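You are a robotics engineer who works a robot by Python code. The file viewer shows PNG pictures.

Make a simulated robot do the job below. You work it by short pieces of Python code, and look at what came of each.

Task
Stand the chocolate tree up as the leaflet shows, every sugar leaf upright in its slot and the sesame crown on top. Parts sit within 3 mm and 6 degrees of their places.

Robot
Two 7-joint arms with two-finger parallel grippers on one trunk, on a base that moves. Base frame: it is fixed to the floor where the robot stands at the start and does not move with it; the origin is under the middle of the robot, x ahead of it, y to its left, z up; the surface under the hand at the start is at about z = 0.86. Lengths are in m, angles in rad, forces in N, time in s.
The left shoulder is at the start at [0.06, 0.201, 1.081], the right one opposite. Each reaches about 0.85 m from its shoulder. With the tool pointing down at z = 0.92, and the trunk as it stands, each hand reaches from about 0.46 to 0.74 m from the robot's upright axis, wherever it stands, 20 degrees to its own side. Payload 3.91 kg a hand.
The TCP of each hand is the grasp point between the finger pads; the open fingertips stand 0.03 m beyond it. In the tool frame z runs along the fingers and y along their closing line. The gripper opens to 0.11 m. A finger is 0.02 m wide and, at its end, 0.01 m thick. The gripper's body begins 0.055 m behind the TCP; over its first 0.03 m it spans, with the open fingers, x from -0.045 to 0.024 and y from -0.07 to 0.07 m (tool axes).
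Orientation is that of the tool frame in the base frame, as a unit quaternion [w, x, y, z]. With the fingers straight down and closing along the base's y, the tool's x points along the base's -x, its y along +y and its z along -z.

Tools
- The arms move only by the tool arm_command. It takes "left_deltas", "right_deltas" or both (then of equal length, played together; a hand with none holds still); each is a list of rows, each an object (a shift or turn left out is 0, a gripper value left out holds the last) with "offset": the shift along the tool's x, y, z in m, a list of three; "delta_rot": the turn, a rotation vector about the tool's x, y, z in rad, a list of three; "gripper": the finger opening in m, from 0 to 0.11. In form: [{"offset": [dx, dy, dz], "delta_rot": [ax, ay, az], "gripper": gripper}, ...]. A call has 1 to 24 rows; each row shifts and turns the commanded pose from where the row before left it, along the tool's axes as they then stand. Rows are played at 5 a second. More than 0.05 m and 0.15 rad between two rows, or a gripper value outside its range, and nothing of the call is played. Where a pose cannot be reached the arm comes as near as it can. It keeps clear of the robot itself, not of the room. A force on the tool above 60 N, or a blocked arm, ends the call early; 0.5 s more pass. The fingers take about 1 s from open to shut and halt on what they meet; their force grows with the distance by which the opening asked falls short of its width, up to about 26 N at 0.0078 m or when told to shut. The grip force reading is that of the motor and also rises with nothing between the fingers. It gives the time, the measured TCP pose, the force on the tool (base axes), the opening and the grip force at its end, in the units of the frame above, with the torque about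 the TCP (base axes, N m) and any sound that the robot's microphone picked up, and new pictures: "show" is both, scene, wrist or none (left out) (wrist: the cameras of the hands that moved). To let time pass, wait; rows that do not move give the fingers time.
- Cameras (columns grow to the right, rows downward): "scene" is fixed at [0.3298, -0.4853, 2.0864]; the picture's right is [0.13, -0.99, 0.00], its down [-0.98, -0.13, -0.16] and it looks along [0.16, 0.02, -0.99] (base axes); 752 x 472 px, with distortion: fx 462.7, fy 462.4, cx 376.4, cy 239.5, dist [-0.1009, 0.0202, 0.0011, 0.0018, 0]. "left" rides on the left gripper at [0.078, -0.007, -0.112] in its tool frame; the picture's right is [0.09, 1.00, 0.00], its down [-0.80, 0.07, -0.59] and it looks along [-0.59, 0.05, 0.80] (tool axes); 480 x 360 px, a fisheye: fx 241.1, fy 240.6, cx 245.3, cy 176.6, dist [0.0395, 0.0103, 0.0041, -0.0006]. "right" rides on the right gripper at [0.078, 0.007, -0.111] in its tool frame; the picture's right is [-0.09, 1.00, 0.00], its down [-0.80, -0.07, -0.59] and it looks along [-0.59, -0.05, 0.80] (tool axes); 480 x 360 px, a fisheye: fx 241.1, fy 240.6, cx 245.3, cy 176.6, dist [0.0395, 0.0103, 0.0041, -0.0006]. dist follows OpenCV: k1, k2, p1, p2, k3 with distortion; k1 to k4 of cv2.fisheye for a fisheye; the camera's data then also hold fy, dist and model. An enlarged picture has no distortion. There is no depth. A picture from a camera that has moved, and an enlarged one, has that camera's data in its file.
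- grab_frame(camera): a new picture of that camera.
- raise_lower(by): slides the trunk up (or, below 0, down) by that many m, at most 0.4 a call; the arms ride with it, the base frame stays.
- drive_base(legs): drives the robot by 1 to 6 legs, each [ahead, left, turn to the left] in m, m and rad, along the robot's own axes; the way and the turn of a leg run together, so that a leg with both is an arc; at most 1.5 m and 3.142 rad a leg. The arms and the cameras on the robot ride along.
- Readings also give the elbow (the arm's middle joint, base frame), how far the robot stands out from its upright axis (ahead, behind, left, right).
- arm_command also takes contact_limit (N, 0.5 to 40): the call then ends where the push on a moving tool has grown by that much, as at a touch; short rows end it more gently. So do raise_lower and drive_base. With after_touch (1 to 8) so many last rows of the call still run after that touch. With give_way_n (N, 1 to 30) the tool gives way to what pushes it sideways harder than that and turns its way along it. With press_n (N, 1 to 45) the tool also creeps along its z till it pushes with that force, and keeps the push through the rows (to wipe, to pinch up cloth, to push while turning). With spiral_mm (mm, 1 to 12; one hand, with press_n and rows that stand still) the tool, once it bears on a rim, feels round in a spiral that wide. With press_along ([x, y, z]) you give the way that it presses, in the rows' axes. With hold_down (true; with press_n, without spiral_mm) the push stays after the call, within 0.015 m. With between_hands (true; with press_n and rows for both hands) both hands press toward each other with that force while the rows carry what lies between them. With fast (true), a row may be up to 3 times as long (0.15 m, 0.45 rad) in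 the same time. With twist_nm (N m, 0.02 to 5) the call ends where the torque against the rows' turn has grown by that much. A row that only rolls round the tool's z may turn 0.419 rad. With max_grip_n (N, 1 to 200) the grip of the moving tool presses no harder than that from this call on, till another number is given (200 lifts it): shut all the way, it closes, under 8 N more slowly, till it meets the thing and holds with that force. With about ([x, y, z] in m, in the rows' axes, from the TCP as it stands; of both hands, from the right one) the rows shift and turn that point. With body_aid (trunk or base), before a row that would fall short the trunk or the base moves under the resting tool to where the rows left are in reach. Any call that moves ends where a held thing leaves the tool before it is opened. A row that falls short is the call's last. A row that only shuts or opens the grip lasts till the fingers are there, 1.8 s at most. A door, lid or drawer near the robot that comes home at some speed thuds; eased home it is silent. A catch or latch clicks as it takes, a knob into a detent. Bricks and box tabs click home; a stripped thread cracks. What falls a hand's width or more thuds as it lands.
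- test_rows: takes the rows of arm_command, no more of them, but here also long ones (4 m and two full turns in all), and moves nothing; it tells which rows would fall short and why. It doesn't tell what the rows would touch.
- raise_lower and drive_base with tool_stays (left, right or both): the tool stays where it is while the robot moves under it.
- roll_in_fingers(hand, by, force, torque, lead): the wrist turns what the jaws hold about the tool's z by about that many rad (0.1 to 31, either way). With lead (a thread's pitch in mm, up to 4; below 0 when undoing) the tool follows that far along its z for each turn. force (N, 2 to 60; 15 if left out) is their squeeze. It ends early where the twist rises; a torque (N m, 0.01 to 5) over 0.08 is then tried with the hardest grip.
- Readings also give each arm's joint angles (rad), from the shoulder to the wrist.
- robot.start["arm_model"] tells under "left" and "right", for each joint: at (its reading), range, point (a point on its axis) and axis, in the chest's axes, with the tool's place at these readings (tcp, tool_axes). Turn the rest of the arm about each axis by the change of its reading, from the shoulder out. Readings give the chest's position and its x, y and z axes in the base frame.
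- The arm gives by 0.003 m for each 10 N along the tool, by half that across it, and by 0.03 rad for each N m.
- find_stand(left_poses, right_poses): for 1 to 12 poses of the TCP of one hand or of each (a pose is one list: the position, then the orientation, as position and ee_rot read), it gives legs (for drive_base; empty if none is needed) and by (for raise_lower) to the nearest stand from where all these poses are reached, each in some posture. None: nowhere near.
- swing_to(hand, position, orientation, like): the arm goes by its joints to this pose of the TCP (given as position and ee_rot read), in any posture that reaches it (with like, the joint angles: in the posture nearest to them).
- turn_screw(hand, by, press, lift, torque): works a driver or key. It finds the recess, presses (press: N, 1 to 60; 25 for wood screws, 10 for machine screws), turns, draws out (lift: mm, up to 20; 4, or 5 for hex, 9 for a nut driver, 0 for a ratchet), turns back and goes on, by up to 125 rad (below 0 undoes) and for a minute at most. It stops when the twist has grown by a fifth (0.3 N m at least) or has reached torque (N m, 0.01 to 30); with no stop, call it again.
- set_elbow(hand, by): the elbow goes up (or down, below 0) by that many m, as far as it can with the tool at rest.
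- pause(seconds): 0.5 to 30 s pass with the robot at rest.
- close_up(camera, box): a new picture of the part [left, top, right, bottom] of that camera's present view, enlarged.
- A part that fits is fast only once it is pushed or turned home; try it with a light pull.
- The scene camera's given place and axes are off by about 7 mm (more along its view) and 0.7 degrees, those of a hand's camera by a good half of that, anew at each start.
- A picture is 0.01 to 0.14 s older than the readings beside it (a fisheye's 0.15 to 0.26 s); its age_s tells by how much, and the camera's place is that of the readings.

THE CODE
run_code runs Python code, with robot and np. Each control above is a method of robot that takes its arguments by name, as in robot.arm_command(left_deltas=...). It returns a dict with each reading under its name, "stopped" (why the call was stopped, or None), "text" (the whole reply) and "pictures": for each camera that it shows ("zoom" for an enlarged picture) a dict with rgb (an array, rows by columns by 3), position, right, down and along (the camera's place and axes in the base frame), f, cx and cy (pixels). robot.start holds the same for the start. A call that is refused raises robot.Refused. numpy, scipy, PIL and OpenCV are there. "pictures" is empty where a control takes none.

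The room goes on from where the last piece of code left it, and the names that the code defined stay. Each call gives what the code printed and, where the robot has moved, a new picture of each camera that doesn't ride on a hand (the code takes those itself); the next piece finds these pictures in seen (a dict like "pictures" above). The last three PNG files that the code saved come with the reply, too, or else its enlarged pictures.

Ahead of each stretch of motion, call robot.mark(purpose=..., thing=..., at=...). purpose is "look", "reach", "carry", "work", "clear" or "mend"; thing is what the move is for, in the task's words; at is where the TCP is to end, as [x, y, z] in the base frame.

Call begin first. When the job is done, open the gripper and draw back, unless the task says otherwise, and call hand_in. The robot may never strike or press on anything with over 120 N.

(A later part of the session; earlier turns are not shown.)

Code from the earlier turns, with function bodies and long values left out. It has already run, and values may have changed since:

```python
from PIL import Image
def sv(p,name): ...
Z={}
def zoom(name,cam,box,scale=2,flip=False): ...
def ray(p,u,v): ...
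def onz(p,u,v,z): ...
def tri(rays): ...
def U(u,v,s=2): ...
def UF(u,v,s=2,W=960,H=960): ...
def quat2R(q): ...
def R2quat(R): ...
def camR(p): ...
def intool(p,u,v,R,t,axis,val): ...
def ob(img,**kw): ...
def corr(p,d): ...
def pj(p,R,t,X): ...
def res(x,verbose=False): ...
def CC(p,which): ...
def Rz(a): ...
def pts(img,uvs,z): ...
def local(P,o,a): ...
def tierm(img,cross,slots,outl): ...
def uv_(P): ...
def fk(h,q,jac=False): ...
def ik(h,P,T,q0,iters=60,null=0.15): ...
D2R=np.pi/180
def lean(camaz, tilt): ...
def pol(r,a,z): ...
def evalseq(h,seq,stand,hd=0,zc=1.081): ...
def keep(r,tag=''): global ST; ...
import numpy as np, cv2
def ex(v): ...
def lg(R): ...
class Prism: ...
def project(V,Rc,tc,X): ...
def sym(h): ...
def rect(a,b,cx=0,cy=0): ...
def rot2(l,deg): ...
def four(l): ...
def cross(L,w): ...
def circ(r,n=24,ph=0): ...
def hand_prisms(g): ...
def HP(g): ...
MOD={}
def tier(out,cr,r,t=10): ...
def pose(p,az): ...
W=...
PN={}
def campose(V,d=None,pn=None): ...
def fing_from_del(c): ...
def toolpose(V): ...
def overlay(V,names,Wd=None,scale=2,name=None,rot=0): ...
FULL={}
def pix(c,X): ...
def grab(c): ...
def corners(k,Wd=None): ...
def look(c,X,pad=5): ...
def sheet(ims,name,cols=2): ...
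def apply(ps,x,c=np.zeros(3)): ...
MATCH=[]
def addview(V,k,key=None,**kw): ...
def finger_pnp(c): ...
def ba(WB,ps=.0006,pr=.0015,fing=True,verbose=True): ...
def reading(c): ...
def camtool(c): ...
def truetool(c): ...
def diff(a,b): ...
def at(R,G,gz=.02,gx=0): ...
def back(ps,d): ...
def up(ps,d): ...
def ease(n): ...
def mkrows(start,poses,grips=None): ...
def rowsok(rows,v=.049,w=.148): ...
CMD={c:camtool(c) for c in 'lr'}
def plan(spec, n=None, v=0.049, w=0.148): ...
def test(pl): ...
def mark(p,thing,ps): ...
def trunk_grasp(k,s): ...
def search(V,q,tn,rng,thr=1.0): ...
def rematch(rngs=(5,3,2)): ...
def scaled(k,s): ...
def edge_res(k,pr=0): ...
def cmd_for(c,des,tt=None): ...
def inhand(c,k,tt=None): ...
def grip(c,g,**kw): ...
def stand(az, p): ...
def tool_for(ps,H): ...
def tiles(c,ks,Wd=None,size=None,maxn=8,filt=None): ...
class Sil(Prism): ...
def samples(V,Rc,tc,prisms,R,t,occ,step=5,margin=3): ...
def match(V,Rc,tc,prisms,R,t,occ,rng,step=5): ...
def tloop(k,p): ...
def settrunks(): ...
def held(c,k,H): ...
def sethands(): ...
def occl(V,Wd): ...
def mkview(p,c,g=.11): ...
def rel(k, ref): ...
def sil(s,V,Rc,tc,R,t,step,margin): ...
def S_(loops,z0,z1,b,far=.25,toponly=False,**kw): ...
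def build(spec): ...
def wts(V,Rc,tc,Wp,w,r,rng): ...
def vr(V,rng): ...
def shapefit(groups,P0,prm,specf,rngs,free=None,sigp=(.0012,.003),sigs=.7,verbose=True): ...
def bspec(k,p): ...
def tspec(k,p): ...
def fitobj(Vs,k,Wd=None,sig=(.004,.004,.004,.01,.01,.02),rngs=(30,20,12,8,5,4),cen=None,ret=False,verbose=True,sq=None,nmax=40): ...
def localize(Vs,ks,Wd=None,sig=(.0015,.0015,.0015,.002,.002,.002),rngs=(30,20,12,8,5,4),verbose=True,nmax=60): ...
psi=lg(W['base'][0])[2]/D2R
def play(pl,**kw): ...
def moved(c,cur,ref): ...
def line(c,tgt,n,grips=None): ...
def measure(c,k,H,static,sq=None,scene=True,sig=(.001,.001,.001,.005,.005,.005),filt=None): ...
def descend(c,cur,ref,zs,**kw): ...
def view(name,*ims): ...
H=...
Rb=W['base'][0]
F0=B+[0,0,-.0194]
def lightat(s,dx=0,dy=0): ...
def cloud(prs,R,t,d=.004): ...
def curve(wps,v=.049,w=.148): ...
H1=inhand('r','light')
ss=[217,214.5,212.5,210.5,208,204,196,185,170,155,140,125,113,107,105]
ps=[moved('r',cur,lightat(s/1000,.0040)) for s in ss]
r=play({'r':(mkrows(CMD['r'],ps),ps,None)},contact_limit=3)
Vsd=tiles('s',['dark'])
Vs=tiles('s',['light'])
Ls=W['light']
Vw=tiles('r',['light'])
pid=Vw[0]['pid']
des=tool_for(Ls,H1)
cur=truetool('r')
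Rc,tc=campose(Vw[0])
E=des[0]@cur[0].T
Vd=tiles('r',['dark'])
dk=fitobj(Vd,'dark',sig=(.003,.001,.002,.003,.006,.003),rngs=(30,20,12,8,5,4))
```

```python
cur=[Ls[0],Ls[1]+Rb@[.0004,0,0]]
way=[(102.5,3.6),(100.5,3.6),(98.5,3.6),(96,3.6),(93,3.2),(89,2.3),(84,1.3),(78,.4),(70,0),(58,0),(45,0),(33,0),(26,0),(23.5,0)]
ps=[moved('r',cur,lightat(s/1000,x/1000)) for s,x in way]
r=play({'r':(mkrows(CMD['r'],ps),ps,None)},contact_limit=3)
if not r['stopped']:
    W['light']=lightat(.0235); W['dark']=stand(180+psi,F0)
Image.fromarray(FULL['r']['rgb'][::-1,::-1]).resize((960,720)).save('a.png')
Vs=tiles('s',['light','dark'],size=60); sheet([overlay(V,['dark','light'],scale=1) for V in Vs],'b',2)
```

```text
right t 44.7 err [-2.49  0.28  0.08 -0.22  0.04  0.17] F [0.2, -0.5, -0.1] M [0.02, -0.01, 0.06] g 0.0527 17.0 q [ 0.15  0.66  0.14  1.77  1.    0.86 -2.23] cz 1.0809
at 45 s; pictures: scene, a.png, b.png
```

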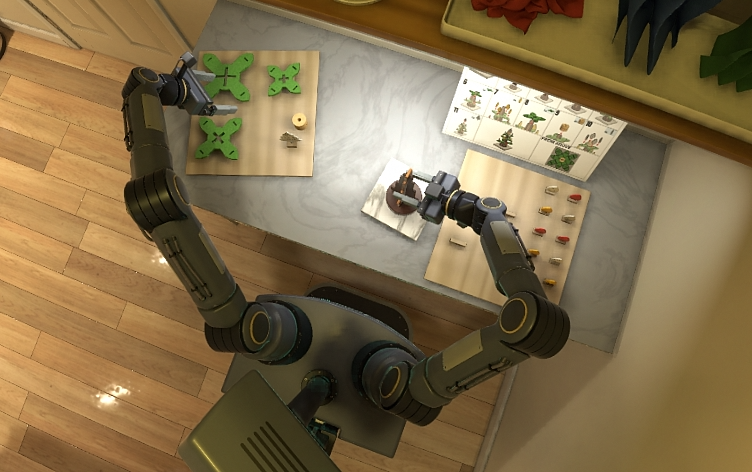

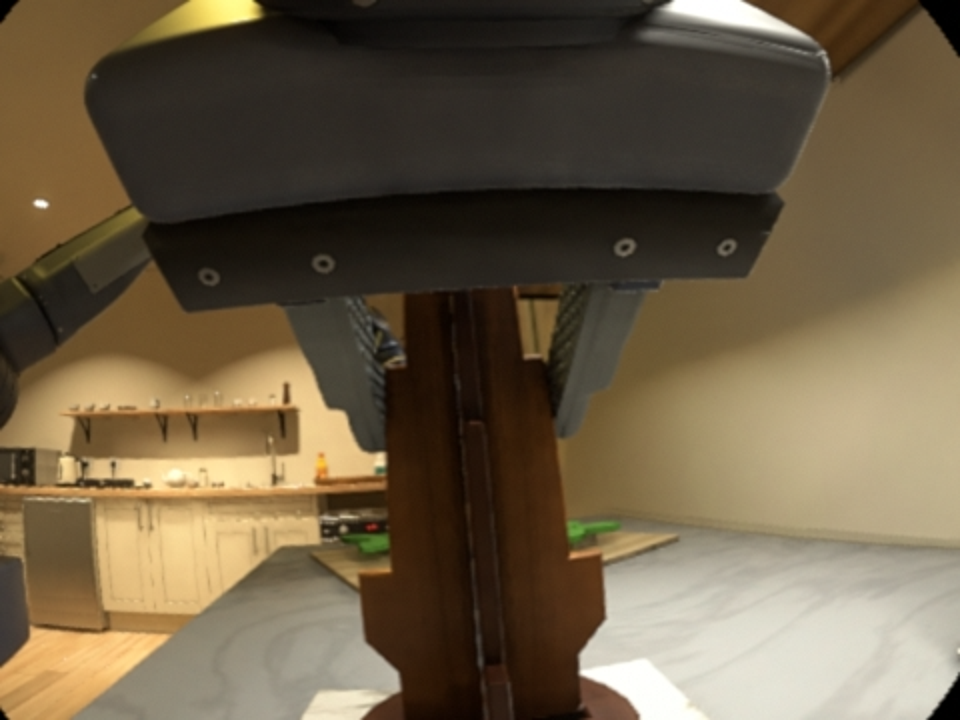

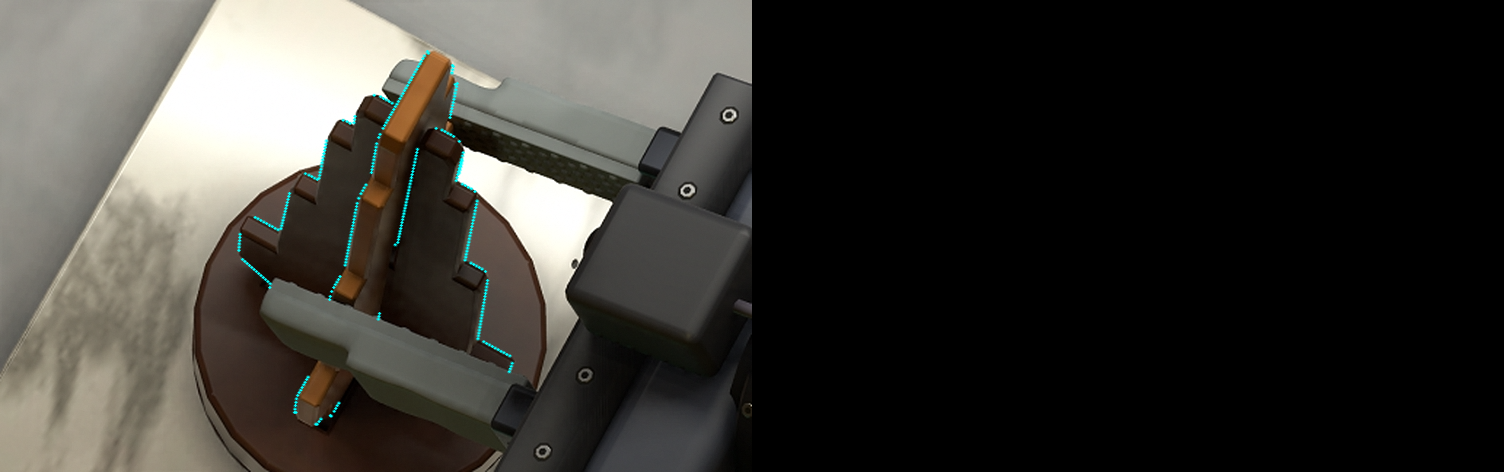

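```python
Vs=tiles('s',['light']); W['light']=fitobj(Vs,'light',sig=(.002,.002,.001,.005,.004,.005),rngs=(20,12,8,5,4),sq=[0,1,0]); print('light by scene',rel('light',lightat(0)))
Ls=W['light']
Vsd=tiles('s',['dark']); W['dark']=fitobj(Vsd,'dark',sig=(.0003,.0005,.0003,.005,.005,.005),cen=np.zeros(3),rngs=(12,8,5,4)); print('dark',rel('dark',stand(180+psi,F0)))
Vb,Vw,Vsc=measure('r','light',H1,['base'],sq=[0,1,0]); print('both',rel('light',lightat(0)))
sheet([overlay(V,['light','base'],scale=1,rot=2) for V in Vb]+[overlay(V,['light','base'],scale=1) for V in Vsc],'a',2)
```

```text
light {'s': (58, 0.16)} d [-0.26  0.05 -0.16] [ 0.01 -0.11  0.14] sd [0.46 0.08 0.99] [0.04 0.17 0.2 ] [-0.035]
light by scene [-0.1   0.05 23.34  0.03 -0.1   0.14]
dark {'s': (87, 0.37)} d [-0.02 -0.18 -0.04] [ 0.01  0.04 -0.11] sd [0.14 0.16 0.29] [0.06 0.06 0.13] 
dark [ 0.01 -0.18 -0.04  0.    0.04 -0.11]
loc r n 459 med 0.27 pn [ 2.09 -1.44 -2.59  1.46  0.44  2.62] sd [0.22 0.12 0.15 0.62 0.63 0.9 ]
light {'r': (774, 0.57), 's': (56, 0.17)} d [-0.12 -0.08 -0.48] [ 0.6  -0.16  0.1 ] sd [0.04 0.07 0.08] [0.04 0.04 0.13] [-0.028]
both [ 0.18  0.19 21.61  0.04  0.02  0.42]
at 45 s; pictures: a.png
```

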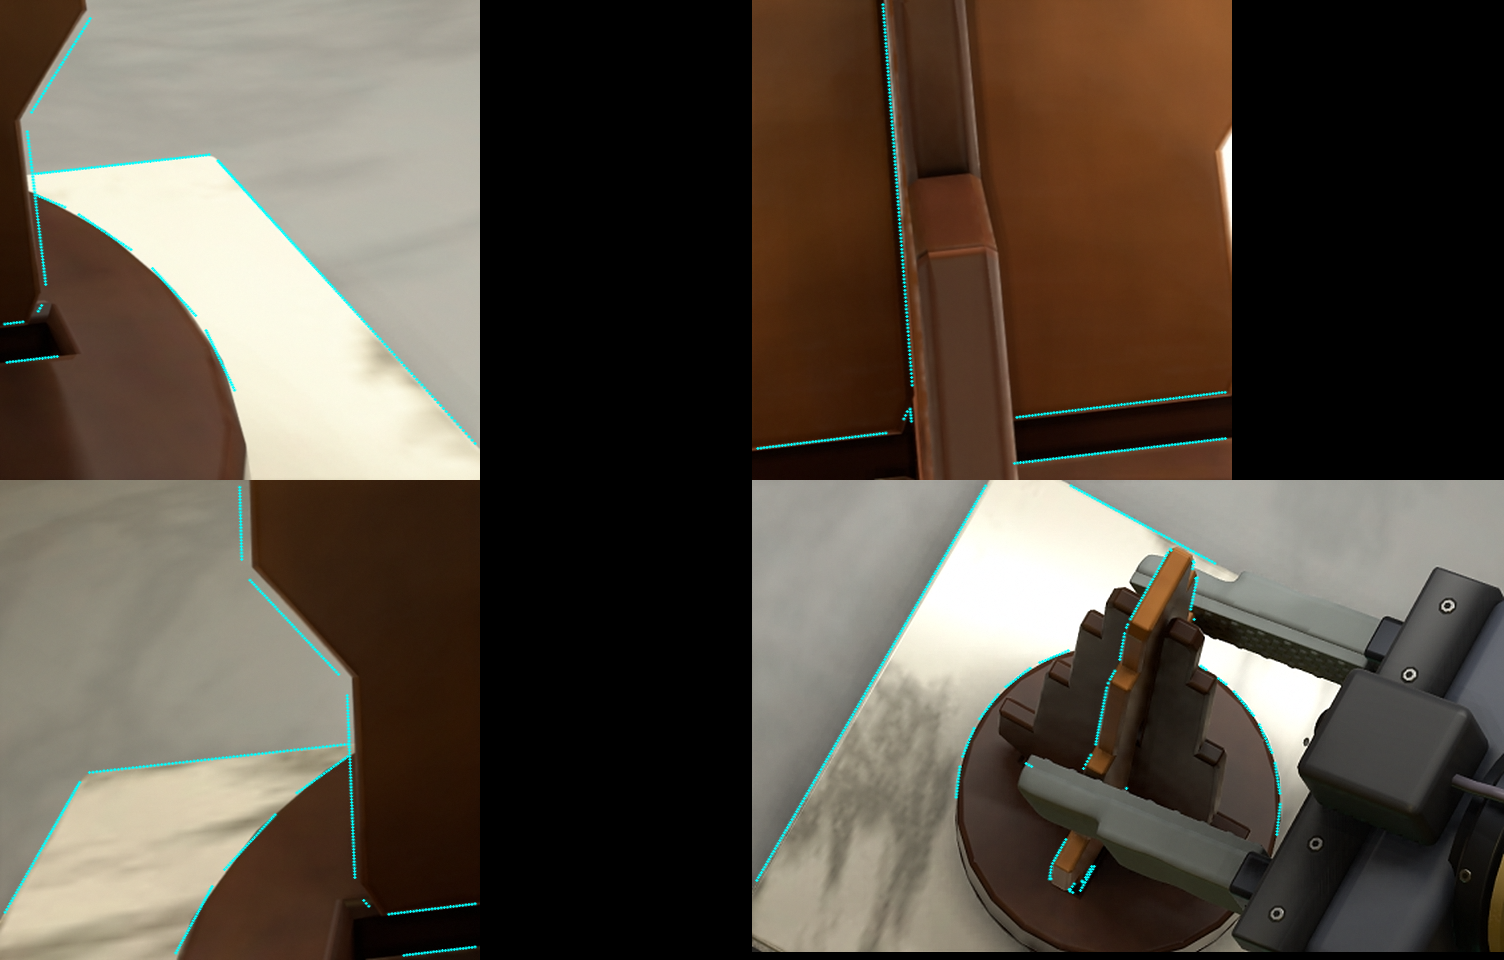

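```python
cur=[ex([0,0,-.002])@W['light'][0],W['light'][1]]
ss=[20.4,19.2,18,16,13,9.5,6,3.2,1.6,.6,-.3,-1.1,-1.9,-2.7,-3.5]
ps=[moved('r',cur,lightat(s/1000)) for s in ss]
r=play({'r':(mkrows(CMD['r'],ps),ps,None)},contact_limit=3)
H1=inhand('r','light') if False else H1
W['light']=lightat(0)
Vb,Vw,Vsc=measure('r','light',H1,['base'],sq=[0,1,0]); print('both',rel('light',lightat(0)))
Image.fromarray(FULL['r']['rgb'][::-1,::-1]).resize((960,720)).save('a.png'); overlay(Vsc[0],[],name='b')
```

```text
right t 47.8 err [-2.87 -0.08  3.28 -0.26  0.06  0.08] F [0.4, -1.0, -1.6] M [0.02, 0.03, -0.03] g 0.0527 17.5 q [ 0.18  0.7   0.15  1.78  1.02  0.83 -2.29] cz 1.0809
STOP stopped in row 13 (right hand): the force on the tool changed by as much as was asked; the commanded pose now lies on the row's line, as far along as the tool got ["stopped in row 13 (right hand): the force on the tool changed by as much as was asked; the commanded pose now lies on the row's line, as far along as the tool got"]
loc r n 691 med 0.23 pn [ 2.18 -1.29 -2.34  1.2   0.98  1.43] sd [0.16 0.12 0.15 0.77 0.64 0.88]
light {'r': (668, 0.67), 's': (49, 0.15)} d [-0.12 -0.08 -0.08] [ 0.84 -0.22  0.03] sd [0.04 0.08 0.11] [0.05 0.05 0.16] [-0.027]
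both [-0.08  0.03  0.27  0.19  0.03 -0.1 ]
at 48 s; pictures: scene, a.png, b.png
```

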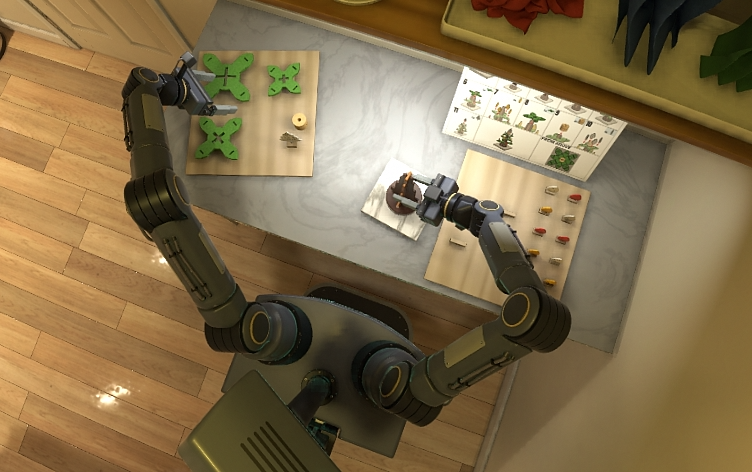

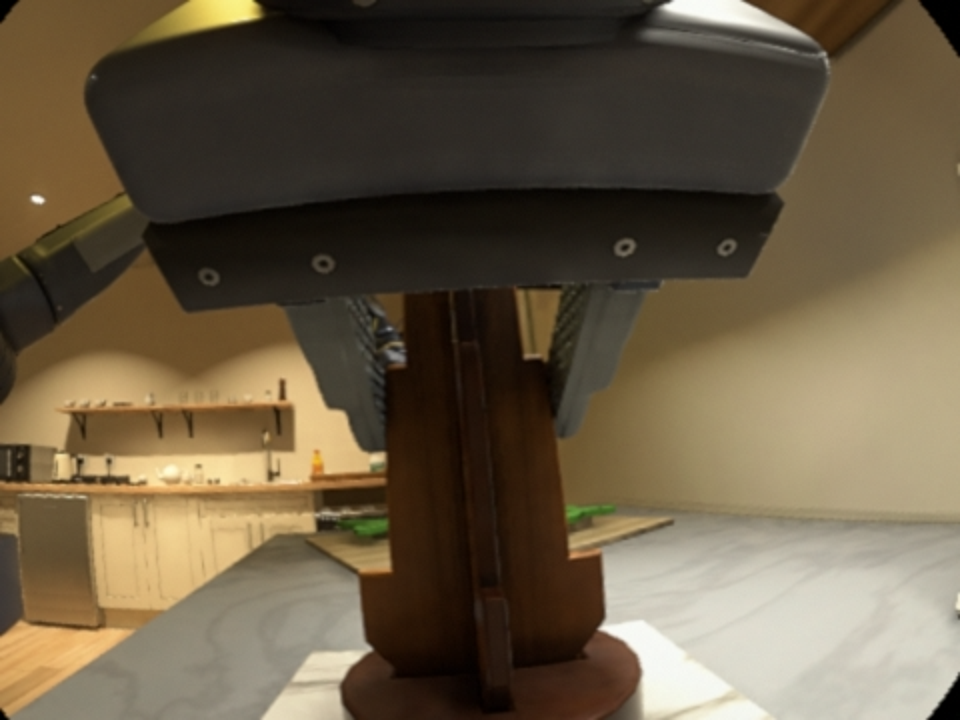

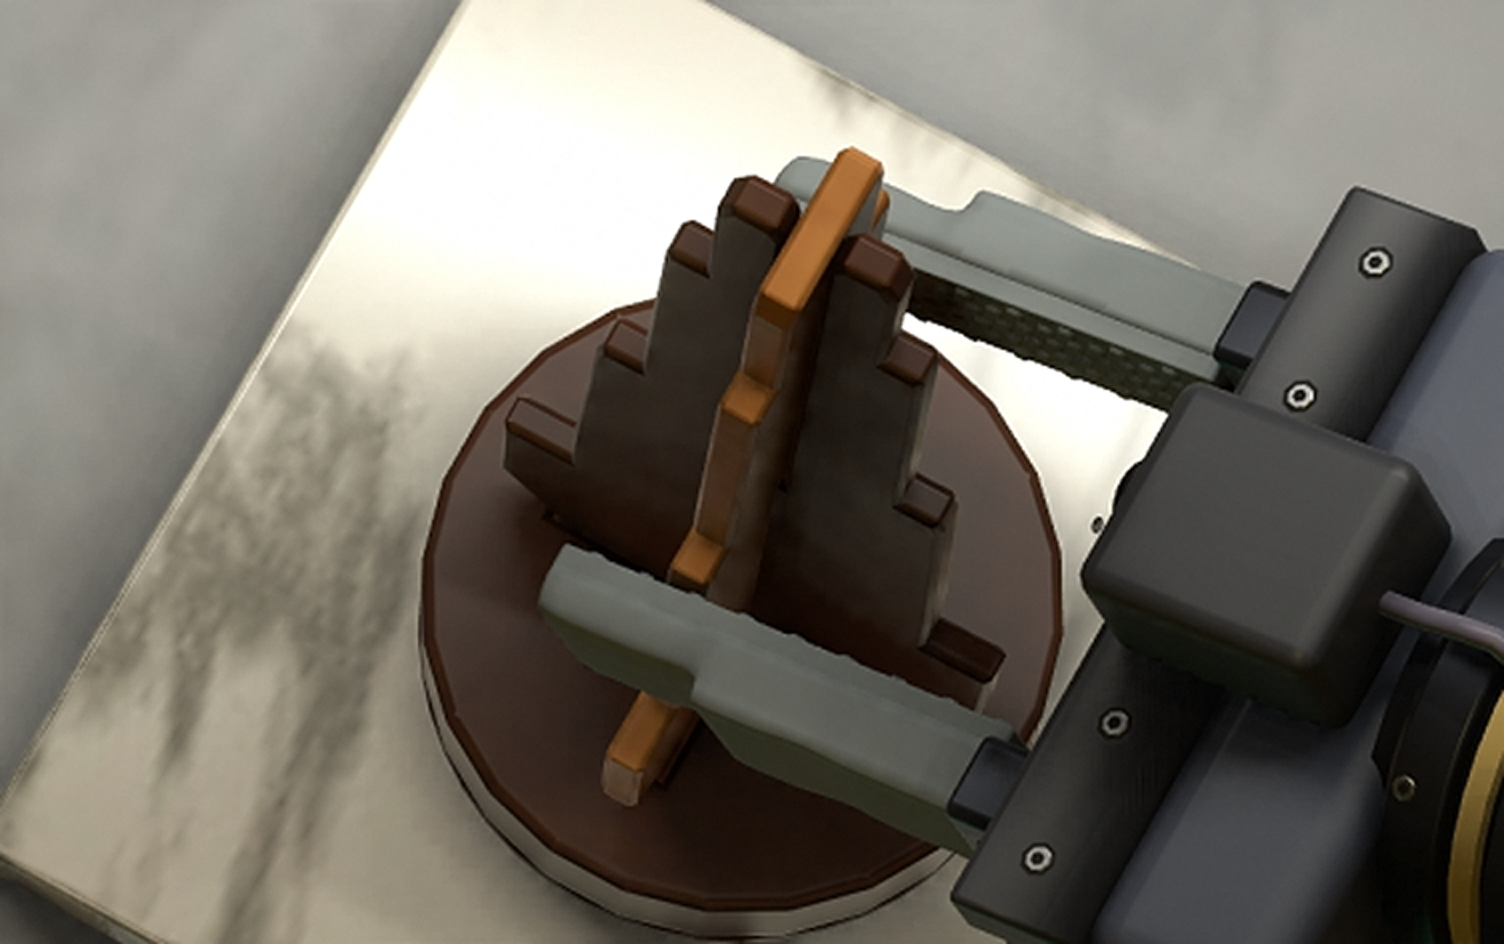

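```python
CMD['r']=ps[9]
W['light']=lightat(0); W['dark']=stand(180+psi,F0)
TP_={'t1':dict(hx=34.2,hy=22.5,nx=36.2,ny=18.0,ax=72.5,ay=20.9,bx=91.8,by=13.7,tip=102.6,L=30.2,w=3.7,r=76.5,sl=7.8,sw=2.2,t=10),
     't2':dict(nx=27.2,ny=16.3,ax=56,ay=18.9,bx=73.5,by=11.7,tip=84.4,L=21.1,w=3.75,r=60.4,sl=7.8,sw=2.2,t=10),
     't3':dict(nx=20.6,ny=13.8,ax=40,ay=17,bx=54.1,by=10.05,tip=65.1,L=14.2,w=3.75,r=44.3,sl=7.8,sw=2.2,t=10)}
def tierspec(k,p):
    out=([(p['hx'],-p['hy'])] if 'hx' in p else [])+[(p['nx'],-p['ny']),(p['ax'],-p['ay']),(p['bx'],-p['by']),(p['tip'],0)]
    return [dict(loops=[four(out+[(x,-y) for x,y in out[-2::-1]]),rot2(cross(p['L'],p['w']),0 if k=='t2' else 45)]+[rot2(rect(p['sw'],p['sl'],p['r'],0),90*j) for j in range(4)],z0=-p['t'],z1=0,b=.5,far=.002)]
grab('l'); sethands(); ims=[]
for k in ['t1','t2','t3']:
    g={}
    for m in MATCH:
        if m[1]==k: g.setdefault((m[0]['pid'],k),[]).append(m[0])
    Vt=tiles('l',[k]); 
    if Vt:
        if Vt[0]['pid'] not in PN: PN[Vt[0]['pid']]=PN[6].copy()
        g[(Vt[0]['pid'],k)]=Vt
    Pt=shapefit(g,{key:W[k] for key in g},TP_[k],tierspec,(30,20,14,10,8,6,5,4))
    ims+=[overlay(V,[k],{k:Pt[(V['pid'],k)]},scale=1) for V in Vt[:4]]
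sheet(ims,'a',4)
V=mkview(Z['r1_leaf'],'r'); Rc,tc=campose(V)
def onplane(V,u,v,p0,n):
    Rc,tc=campose(V); d=Rc@np.array([(u-V['cx'])/V['f'],(v-V['cy'])/V['f'],1]); return tc+d*((p0-tc)@n)/(d@n)
zb=W['t2'][1][2]-.0255; print('board z guess',zb)
for uv in [(151,432),(328,420),(149,402),(328,391),(572,400),(748,388),(168,760),(357,746),(619,725),(807,711)]: print(onplane(V,*UF(*uv),np.array([0,0,zb]),np.array([0,0,1.])))
```

```text
(1, 't1') 343 med 0.35 [ 0.4  0.4  0.1 -0.3 -1.2 -0.3]
(0, 't1') 161 med 0.19 [ 0.4  0.6  0.4 -2.4  0.6 -0.2]
(6, 't1') 235 med 0.24 [ 0.1 -0.2  0.8  0.8 -0.9 -0.1]
(23, 't1') 679 med 0.45 [ 0.1  0.5  0.1  1.  -0.4  0.3]
{'hx': 33.91, 'hy': 22.47, 'nx': 35.78, 'ny': 17.58, 'ax': 72.4, 'ay': 20.72, 'bx': 91.23, 'by': 13.71, 'tip': 101.98, 'L': 30.22, 'w': 3.87, 'r': 76.28, 'sl': 7.86, 'sw': 2.28, 't': 9.06}
(1, 't2') 257 med 0.30 [ 0.  -0.   0.5 -0.3 -1.  -0.4]
(2, 't2') 109 med 0.20 [ 0.2  0.5  0.5 -1.2  0.3  0.6]
(0, 't2') 287 med 0.30 [ 0.2  0.8  0.3 -2.2  0.4 -0.9]
(23, 't2') 183 med 0.52 [-0.7 -0.1 -0.4 -0.1  0.3  1.3]
{'nx': 28.09, 'ny': 15.6, 'ax': 56.23, 'ay': 18.69, 'bx': 73.16, 'by': 11.79, 'tip': 83.99, 'L': 21.19, 'w': 4.02, 'r': 60.28, 'sl': 7.97, 'sw': 2.37, 't': 9.08}
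(1, 't3') 195 med 0.32 [ 0.5  0.3  0.   0.5 -0.4 -0.3]
(6, 't3') 317 med 0.35 [ 0.1 -0.2  0.7  1.8 -0.1  0.1]
(23, 't3') 878 med 0.58 [ 0.1  0.6  0.1  1.7 -0.2 -0.9]
{'nx': 20.36, 'ny': 13.66, 'ax': 39.98, 'ay': 16.74, 'bx': 53.99, 'by': 9.82, 'tip': 64.88, 'L': 14.23, 'w': 4.01, 'r': 44.01, 'sl': 7.85, 'sw': 2.13, 't': 9.56}
board z guess 0.8652104469224705
[ 0.8629 -0.7203  0.8652]
[ 0.8627 -0.7478  0.8652]
[ 0.8689 -0.7202  0.8652]
[ 0.8684 -0.7482  0.8652]
[ 0.8631 -0.7859  0.8652]
[ 0.8629 -0.8135  0.8652]
[ 0.8027 -0.7204  0.8652]
[ 0.8025 -0.7478  0.8652]
[ 0.8025 -0.7861  0.8652]
[ 0.8024 -0.8138  0.8652]
at 48 s; pictures: a.png
```

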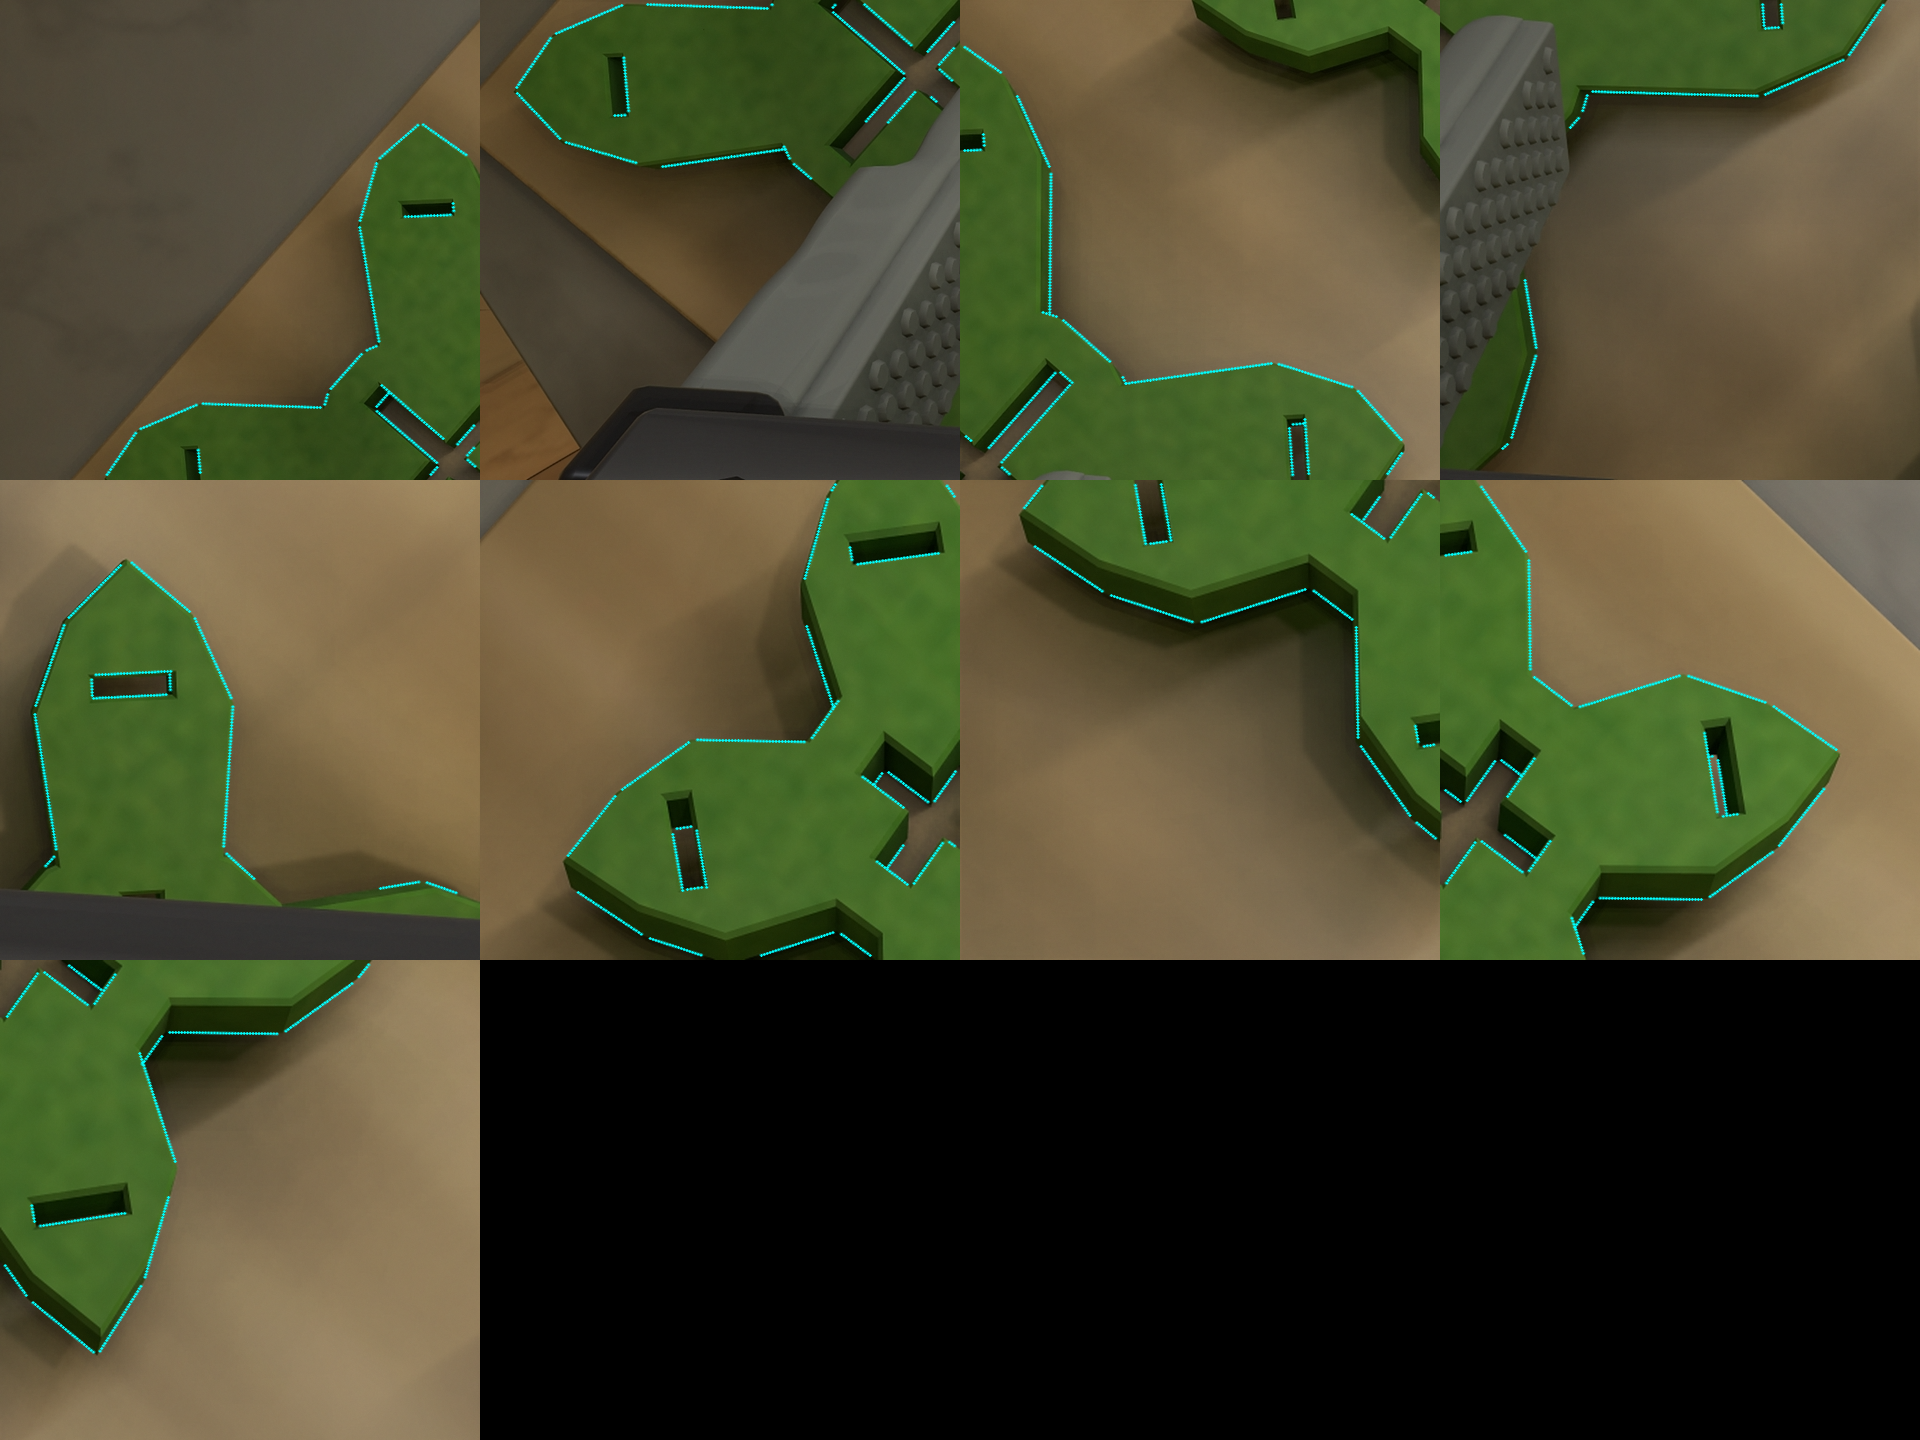

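```python
def tierspec(k,p):
    out=([(p['hx'],-p['hy'])] if 'hx' in p else [])+[(p['nx'],-p['ny']),(p['ax'],-p['ay']),(p['bx'],-p['by']),(p['tip'],0)]
    return [dict(loops=[four(out+[(x,-y) for x,y in out[-2::-1]]),rot2(cross(p['L'],p['w']),0 if k=='t2' else 45)]+[rot2(rect(p['sw'],p['sl'],p['r'],0),90*j) for j in range(4)],z0=-p['t'],z1=0,b=.9,far=.002)]
TG={}
TP_['t2'].update(nx=27.2,ny=16.2)
for k in ['t1','t2','t3']:
    g={}
    for m in MATCH:
        if m[1]==k: g.setdefault((m[0]['pid'],k),[]).append(m[0])
    Vt=tiles('l',[k]); g[(Vt[0]['pid'],k)]=Vt; g[(1,k)]=g[(1,k)]+tiles('s',[k]) if k=='t3' else g[(1,k)]; TP_[k]['t']=10; TG[k]=g
    Pt=shapefit(g,{key:W[k] for key in g},TP_[k],tierspec,(16,12,10,8,6,5,4))
for uv in [(160,362),(307,357),(328,305),(322,265),(291,212),(221,170),(136,315),(137,270),(170,212),(185,364),(286,356)]:
    print((onplane(V,*UF(*uv),np.array([.8695,0,0]),np.array([1.,0,0]))-[0,-.734,zb])[1:]*1e3)
```

```text
(1, 't1') 342 med 0.31 [ 0.4  0.4  0.2  0.1 -1.7 -0.5]
(0, 't1') 161 med 0.22 [ 0.4  0.7  0.6 -2.4  0.6 -0.1]
(6, 't1') 234 med 0.28 [ 0.  -0.2  1.3  1.1 -1.2  0. ]
(23, 't1') 665 med 0.51 [ 0.1  0.5  0.5  1.5 -0.2  0.6]
{'hx': 33.91, 'hy': 22.53, 'nx': 35.69, 'ny': 17.59, 'ax': 72.33, 'ay': 20.74, 'bx': 91.16, 'by': 13.8, 'tip': 101.99, 'L': 30.16, 'w': 3.84, 'r': 76.25, 'sl': 7.85, 'sw': 2.24, 't': 9.59}
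(1, 't2') 258 med 0.30 [ 0.1  0.1  0.5 -0.2 -1.5 -0.1]
(2, 't2') 108 med 0.19 [ 0.2  0.5  0.7 -0.9  0.2  0.7]
(0, 't2') 279 med 0.33 [ 0.2  0.8  0.5 -2.1  0.4 -1. ]
(23, 't2') 172 med 0.47 [-0.8 -0.1 -0.3 -0.1  0.3  1.1]
{'nx': 28.11, 'ny': 15.64, 'ax': 56.3, 'ay': 18.71, 'bx': 73.13, 'by': 11.87, 'tip': 84.01, 'L': 21.18, 'w': 4.0, 'r': 60.31, 'sl': 7.96, 'sw': 2.37, 't': 9.62}
(1, 't3') 486 med 0.44 [ 0.5  0.4  0.   0.5 -0.5 -0.5]
(6, 't3') 314 med 0.33 [ 0.1 -0.1  1.1  1.6 -0.2  0.2]
(23, 't3') 800 med 0.55 [ 0.1  0.6  0.5  1.6 -0.3 -0.9]
{'nx': 20.28, 'ny': 13.77, 'ax': 39.98, 'ay': 16.8, 'bx': 54.03, 'by': 9.85, 'tip': 64.9, 'L': 14.15, 'w': 3.95, 'r': 44.01, 'sl': 7.77, 'sw': 2.06, 't': 10.03}
[11.3844  8.8855]
[-11.2447   7.4704]
[-14.9013  19.6338]
[-14.312   29.0758]
[-10.1745  41.5514]
[-0.4621 51.7948]
[14.1909 20.5672]
[13.2503 30.9858]
[ 7.48   43.4554]
[7.5944 7.9494]
[-8.0183  8.0932]
at 48 s; pictures: 341_zoom.png, 342_zoom.png, 343_zoom.png
```

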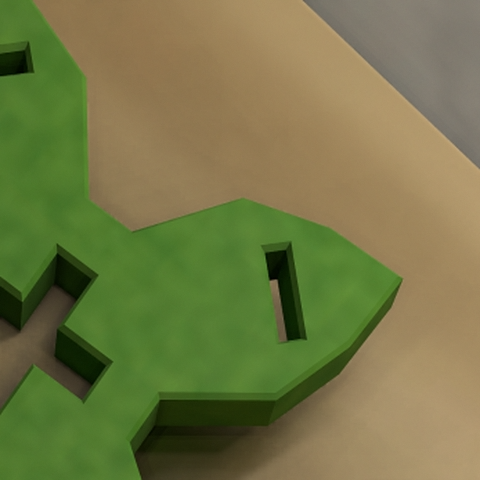

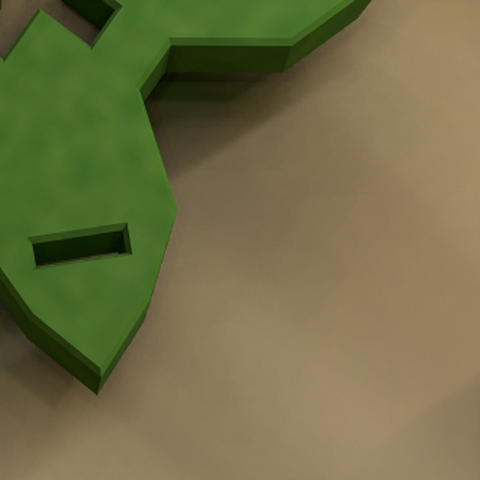

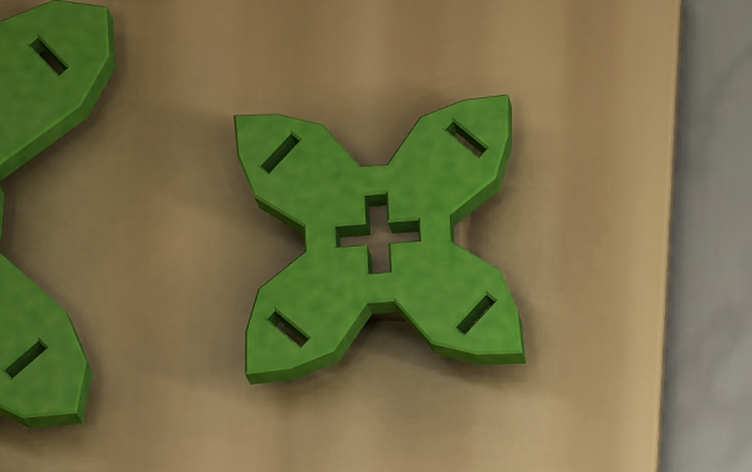

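```python
LS=dict(w0=11.3,h1=12,w1=14.5,h2=22,w2=13.8,h3=34.5,w3=8.8,tip=44,T=1.6,tw=7.0,tl=7.0)
def leafspec(k,p): return [dict(loops=[sym([(-p['tl'],p['tw']-1),(-p['tl']+1.2,p['tw']),(0,p['tw']),(0,p['w0']),(p['h1'],p['w1']),(p['h2'],p['w2']),(p['h3'],p['w3']),(p['tip'],0)])],z0=-p['T'],z1=p['T'],b=.45)]
LEAF={'w1':(0,0),'r1':(0,1),'y1':(1,0),'w2':(1,1),'r2':(2,0),'r3':(2,1),'y2':(3,0),'w3':(3,1),'r4':(4,0),'y3':(4,1),'w4':(5,0),'y4':(5,1)}
HOLD=[Prism([rect(8,13.8)],-8,0,'')]
for k,(i,j) in LEAF.items():
    MOD[k]=build(leafspec(k,LS)); W[k]=stand(180,[.871-.0602*i,-.734-.066*j,zb+.008]); MOD['h'+k]=HOLD; W['h'+k]=[np.eye(3),W[k][1].copy()]
LV=[mkview(Z['r1_leaf'],'r'),mkview(Z['l1_leaf'],'l'),mkview(Z['r_trunks'],'r'),mkview(Z['r_leaves'],'r'),mkview(Z['s_leaves'],'s')]
for V in LV: V['hands']={}
g={(i,k):[V] for i,V in enumerate(LV[:4]) for k in ['w1','r1','y1','w2']}; g={k:v for k,v in g.items() if k not in[(1,'w1'),(2,'w2')]}
_occ=occl
def occl(V,Wd):
    Wd={**{'h'+k:W['h'+k] for k in Wd if k in LEAF},**Wd}; return _occ(V,Wd)
Pl=shapefit(g,{key:W[key[1]] for key in g},LS,leafspec,(30,20,14,10,8,6,5,4),free=['w0','h1','w1','h2','w2','h3','w3','tip','T'],sigp=(.001,.005))
for k in LEAF: MOD[k]=MOD['w1']
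sheet([overlay(V,[k for (j,k) in g if j==i],{k:Pl[(j,k)] for (j,k) in g if j==i},scale=2,rot=2) for i,V in enumerate(LV[:2])],'a',2)
overlay(LV[4],list(LEAF),{k:W[k] for k in LEAF},name='b')
```

```text
(0, 'w1') 36 med 0.36 [-0.5 -0.1 -0.4 -0.9 -0.  -0.7]
(0, 'r1') 35 med 0.14 [-0.5  0.6 -0.5 -0.2 -0.1 -0.3]
(0, 'y1') 36 med 0.16 [-0.6 -0.1 -0.4 -0.7 -1.  -0.2]
(0, 'w2') 34 med 0.20 [-0.5  0.4 -0.5 -0.9 -0.3 -0.5]
(1, 'r1') 12 med 0.06 [-0.8 -0.8  0.2  0.6 -0.3 -0.2]
(1, 'y1') 27 med 0.10 [-1.1 -1.3  0.3  0.4 -0.7  0. ]
(1, 'w2') 28 med 0.14 [-1.  -0.7 -0.  -0.   0.  -0.8]
(2, 'w1') 13 med 0.15 [-0.7 -1.1  0.3  0.5 -0.1 -0.4]
(2, 'r1') 12 med 0.14 [-0.6 -0.6 -0.1  0.3 -0.5  0.6]
(2, 'y1') 12 med 0.08 [-0.8 -1.1  0.2  0.2 -0.1 -0. ]
(3, 'w1') 10 med 0.18 [-0.7 -1.1  0.3  0.5 -0.2 -0.2]
(3, 'r1') 10 med 0.26 [-0.9 -0.7 -0.4  0.5 -0.8  0.8]
(3, 'y1') 10 med 0.09 [-0.8 -1.1  0.2  0.2 -0.  -0.1]
(3, 'w2') 10 med 0.12 [-0.6 -0.6  0.2  0.4 -0.2 -0.3]
{'w0': 11.33, 'h1': 11.81, 'w1': 14.86, 'h2': 21.81, 'w2': 13.82, 'h3': 34.43, 'w3': 8.18, 'tip': 43.82, 'T': 1.49, 'tw': 7.0, 'tl': 7.0}
at 48 s; pictures: a.png, b.png
```

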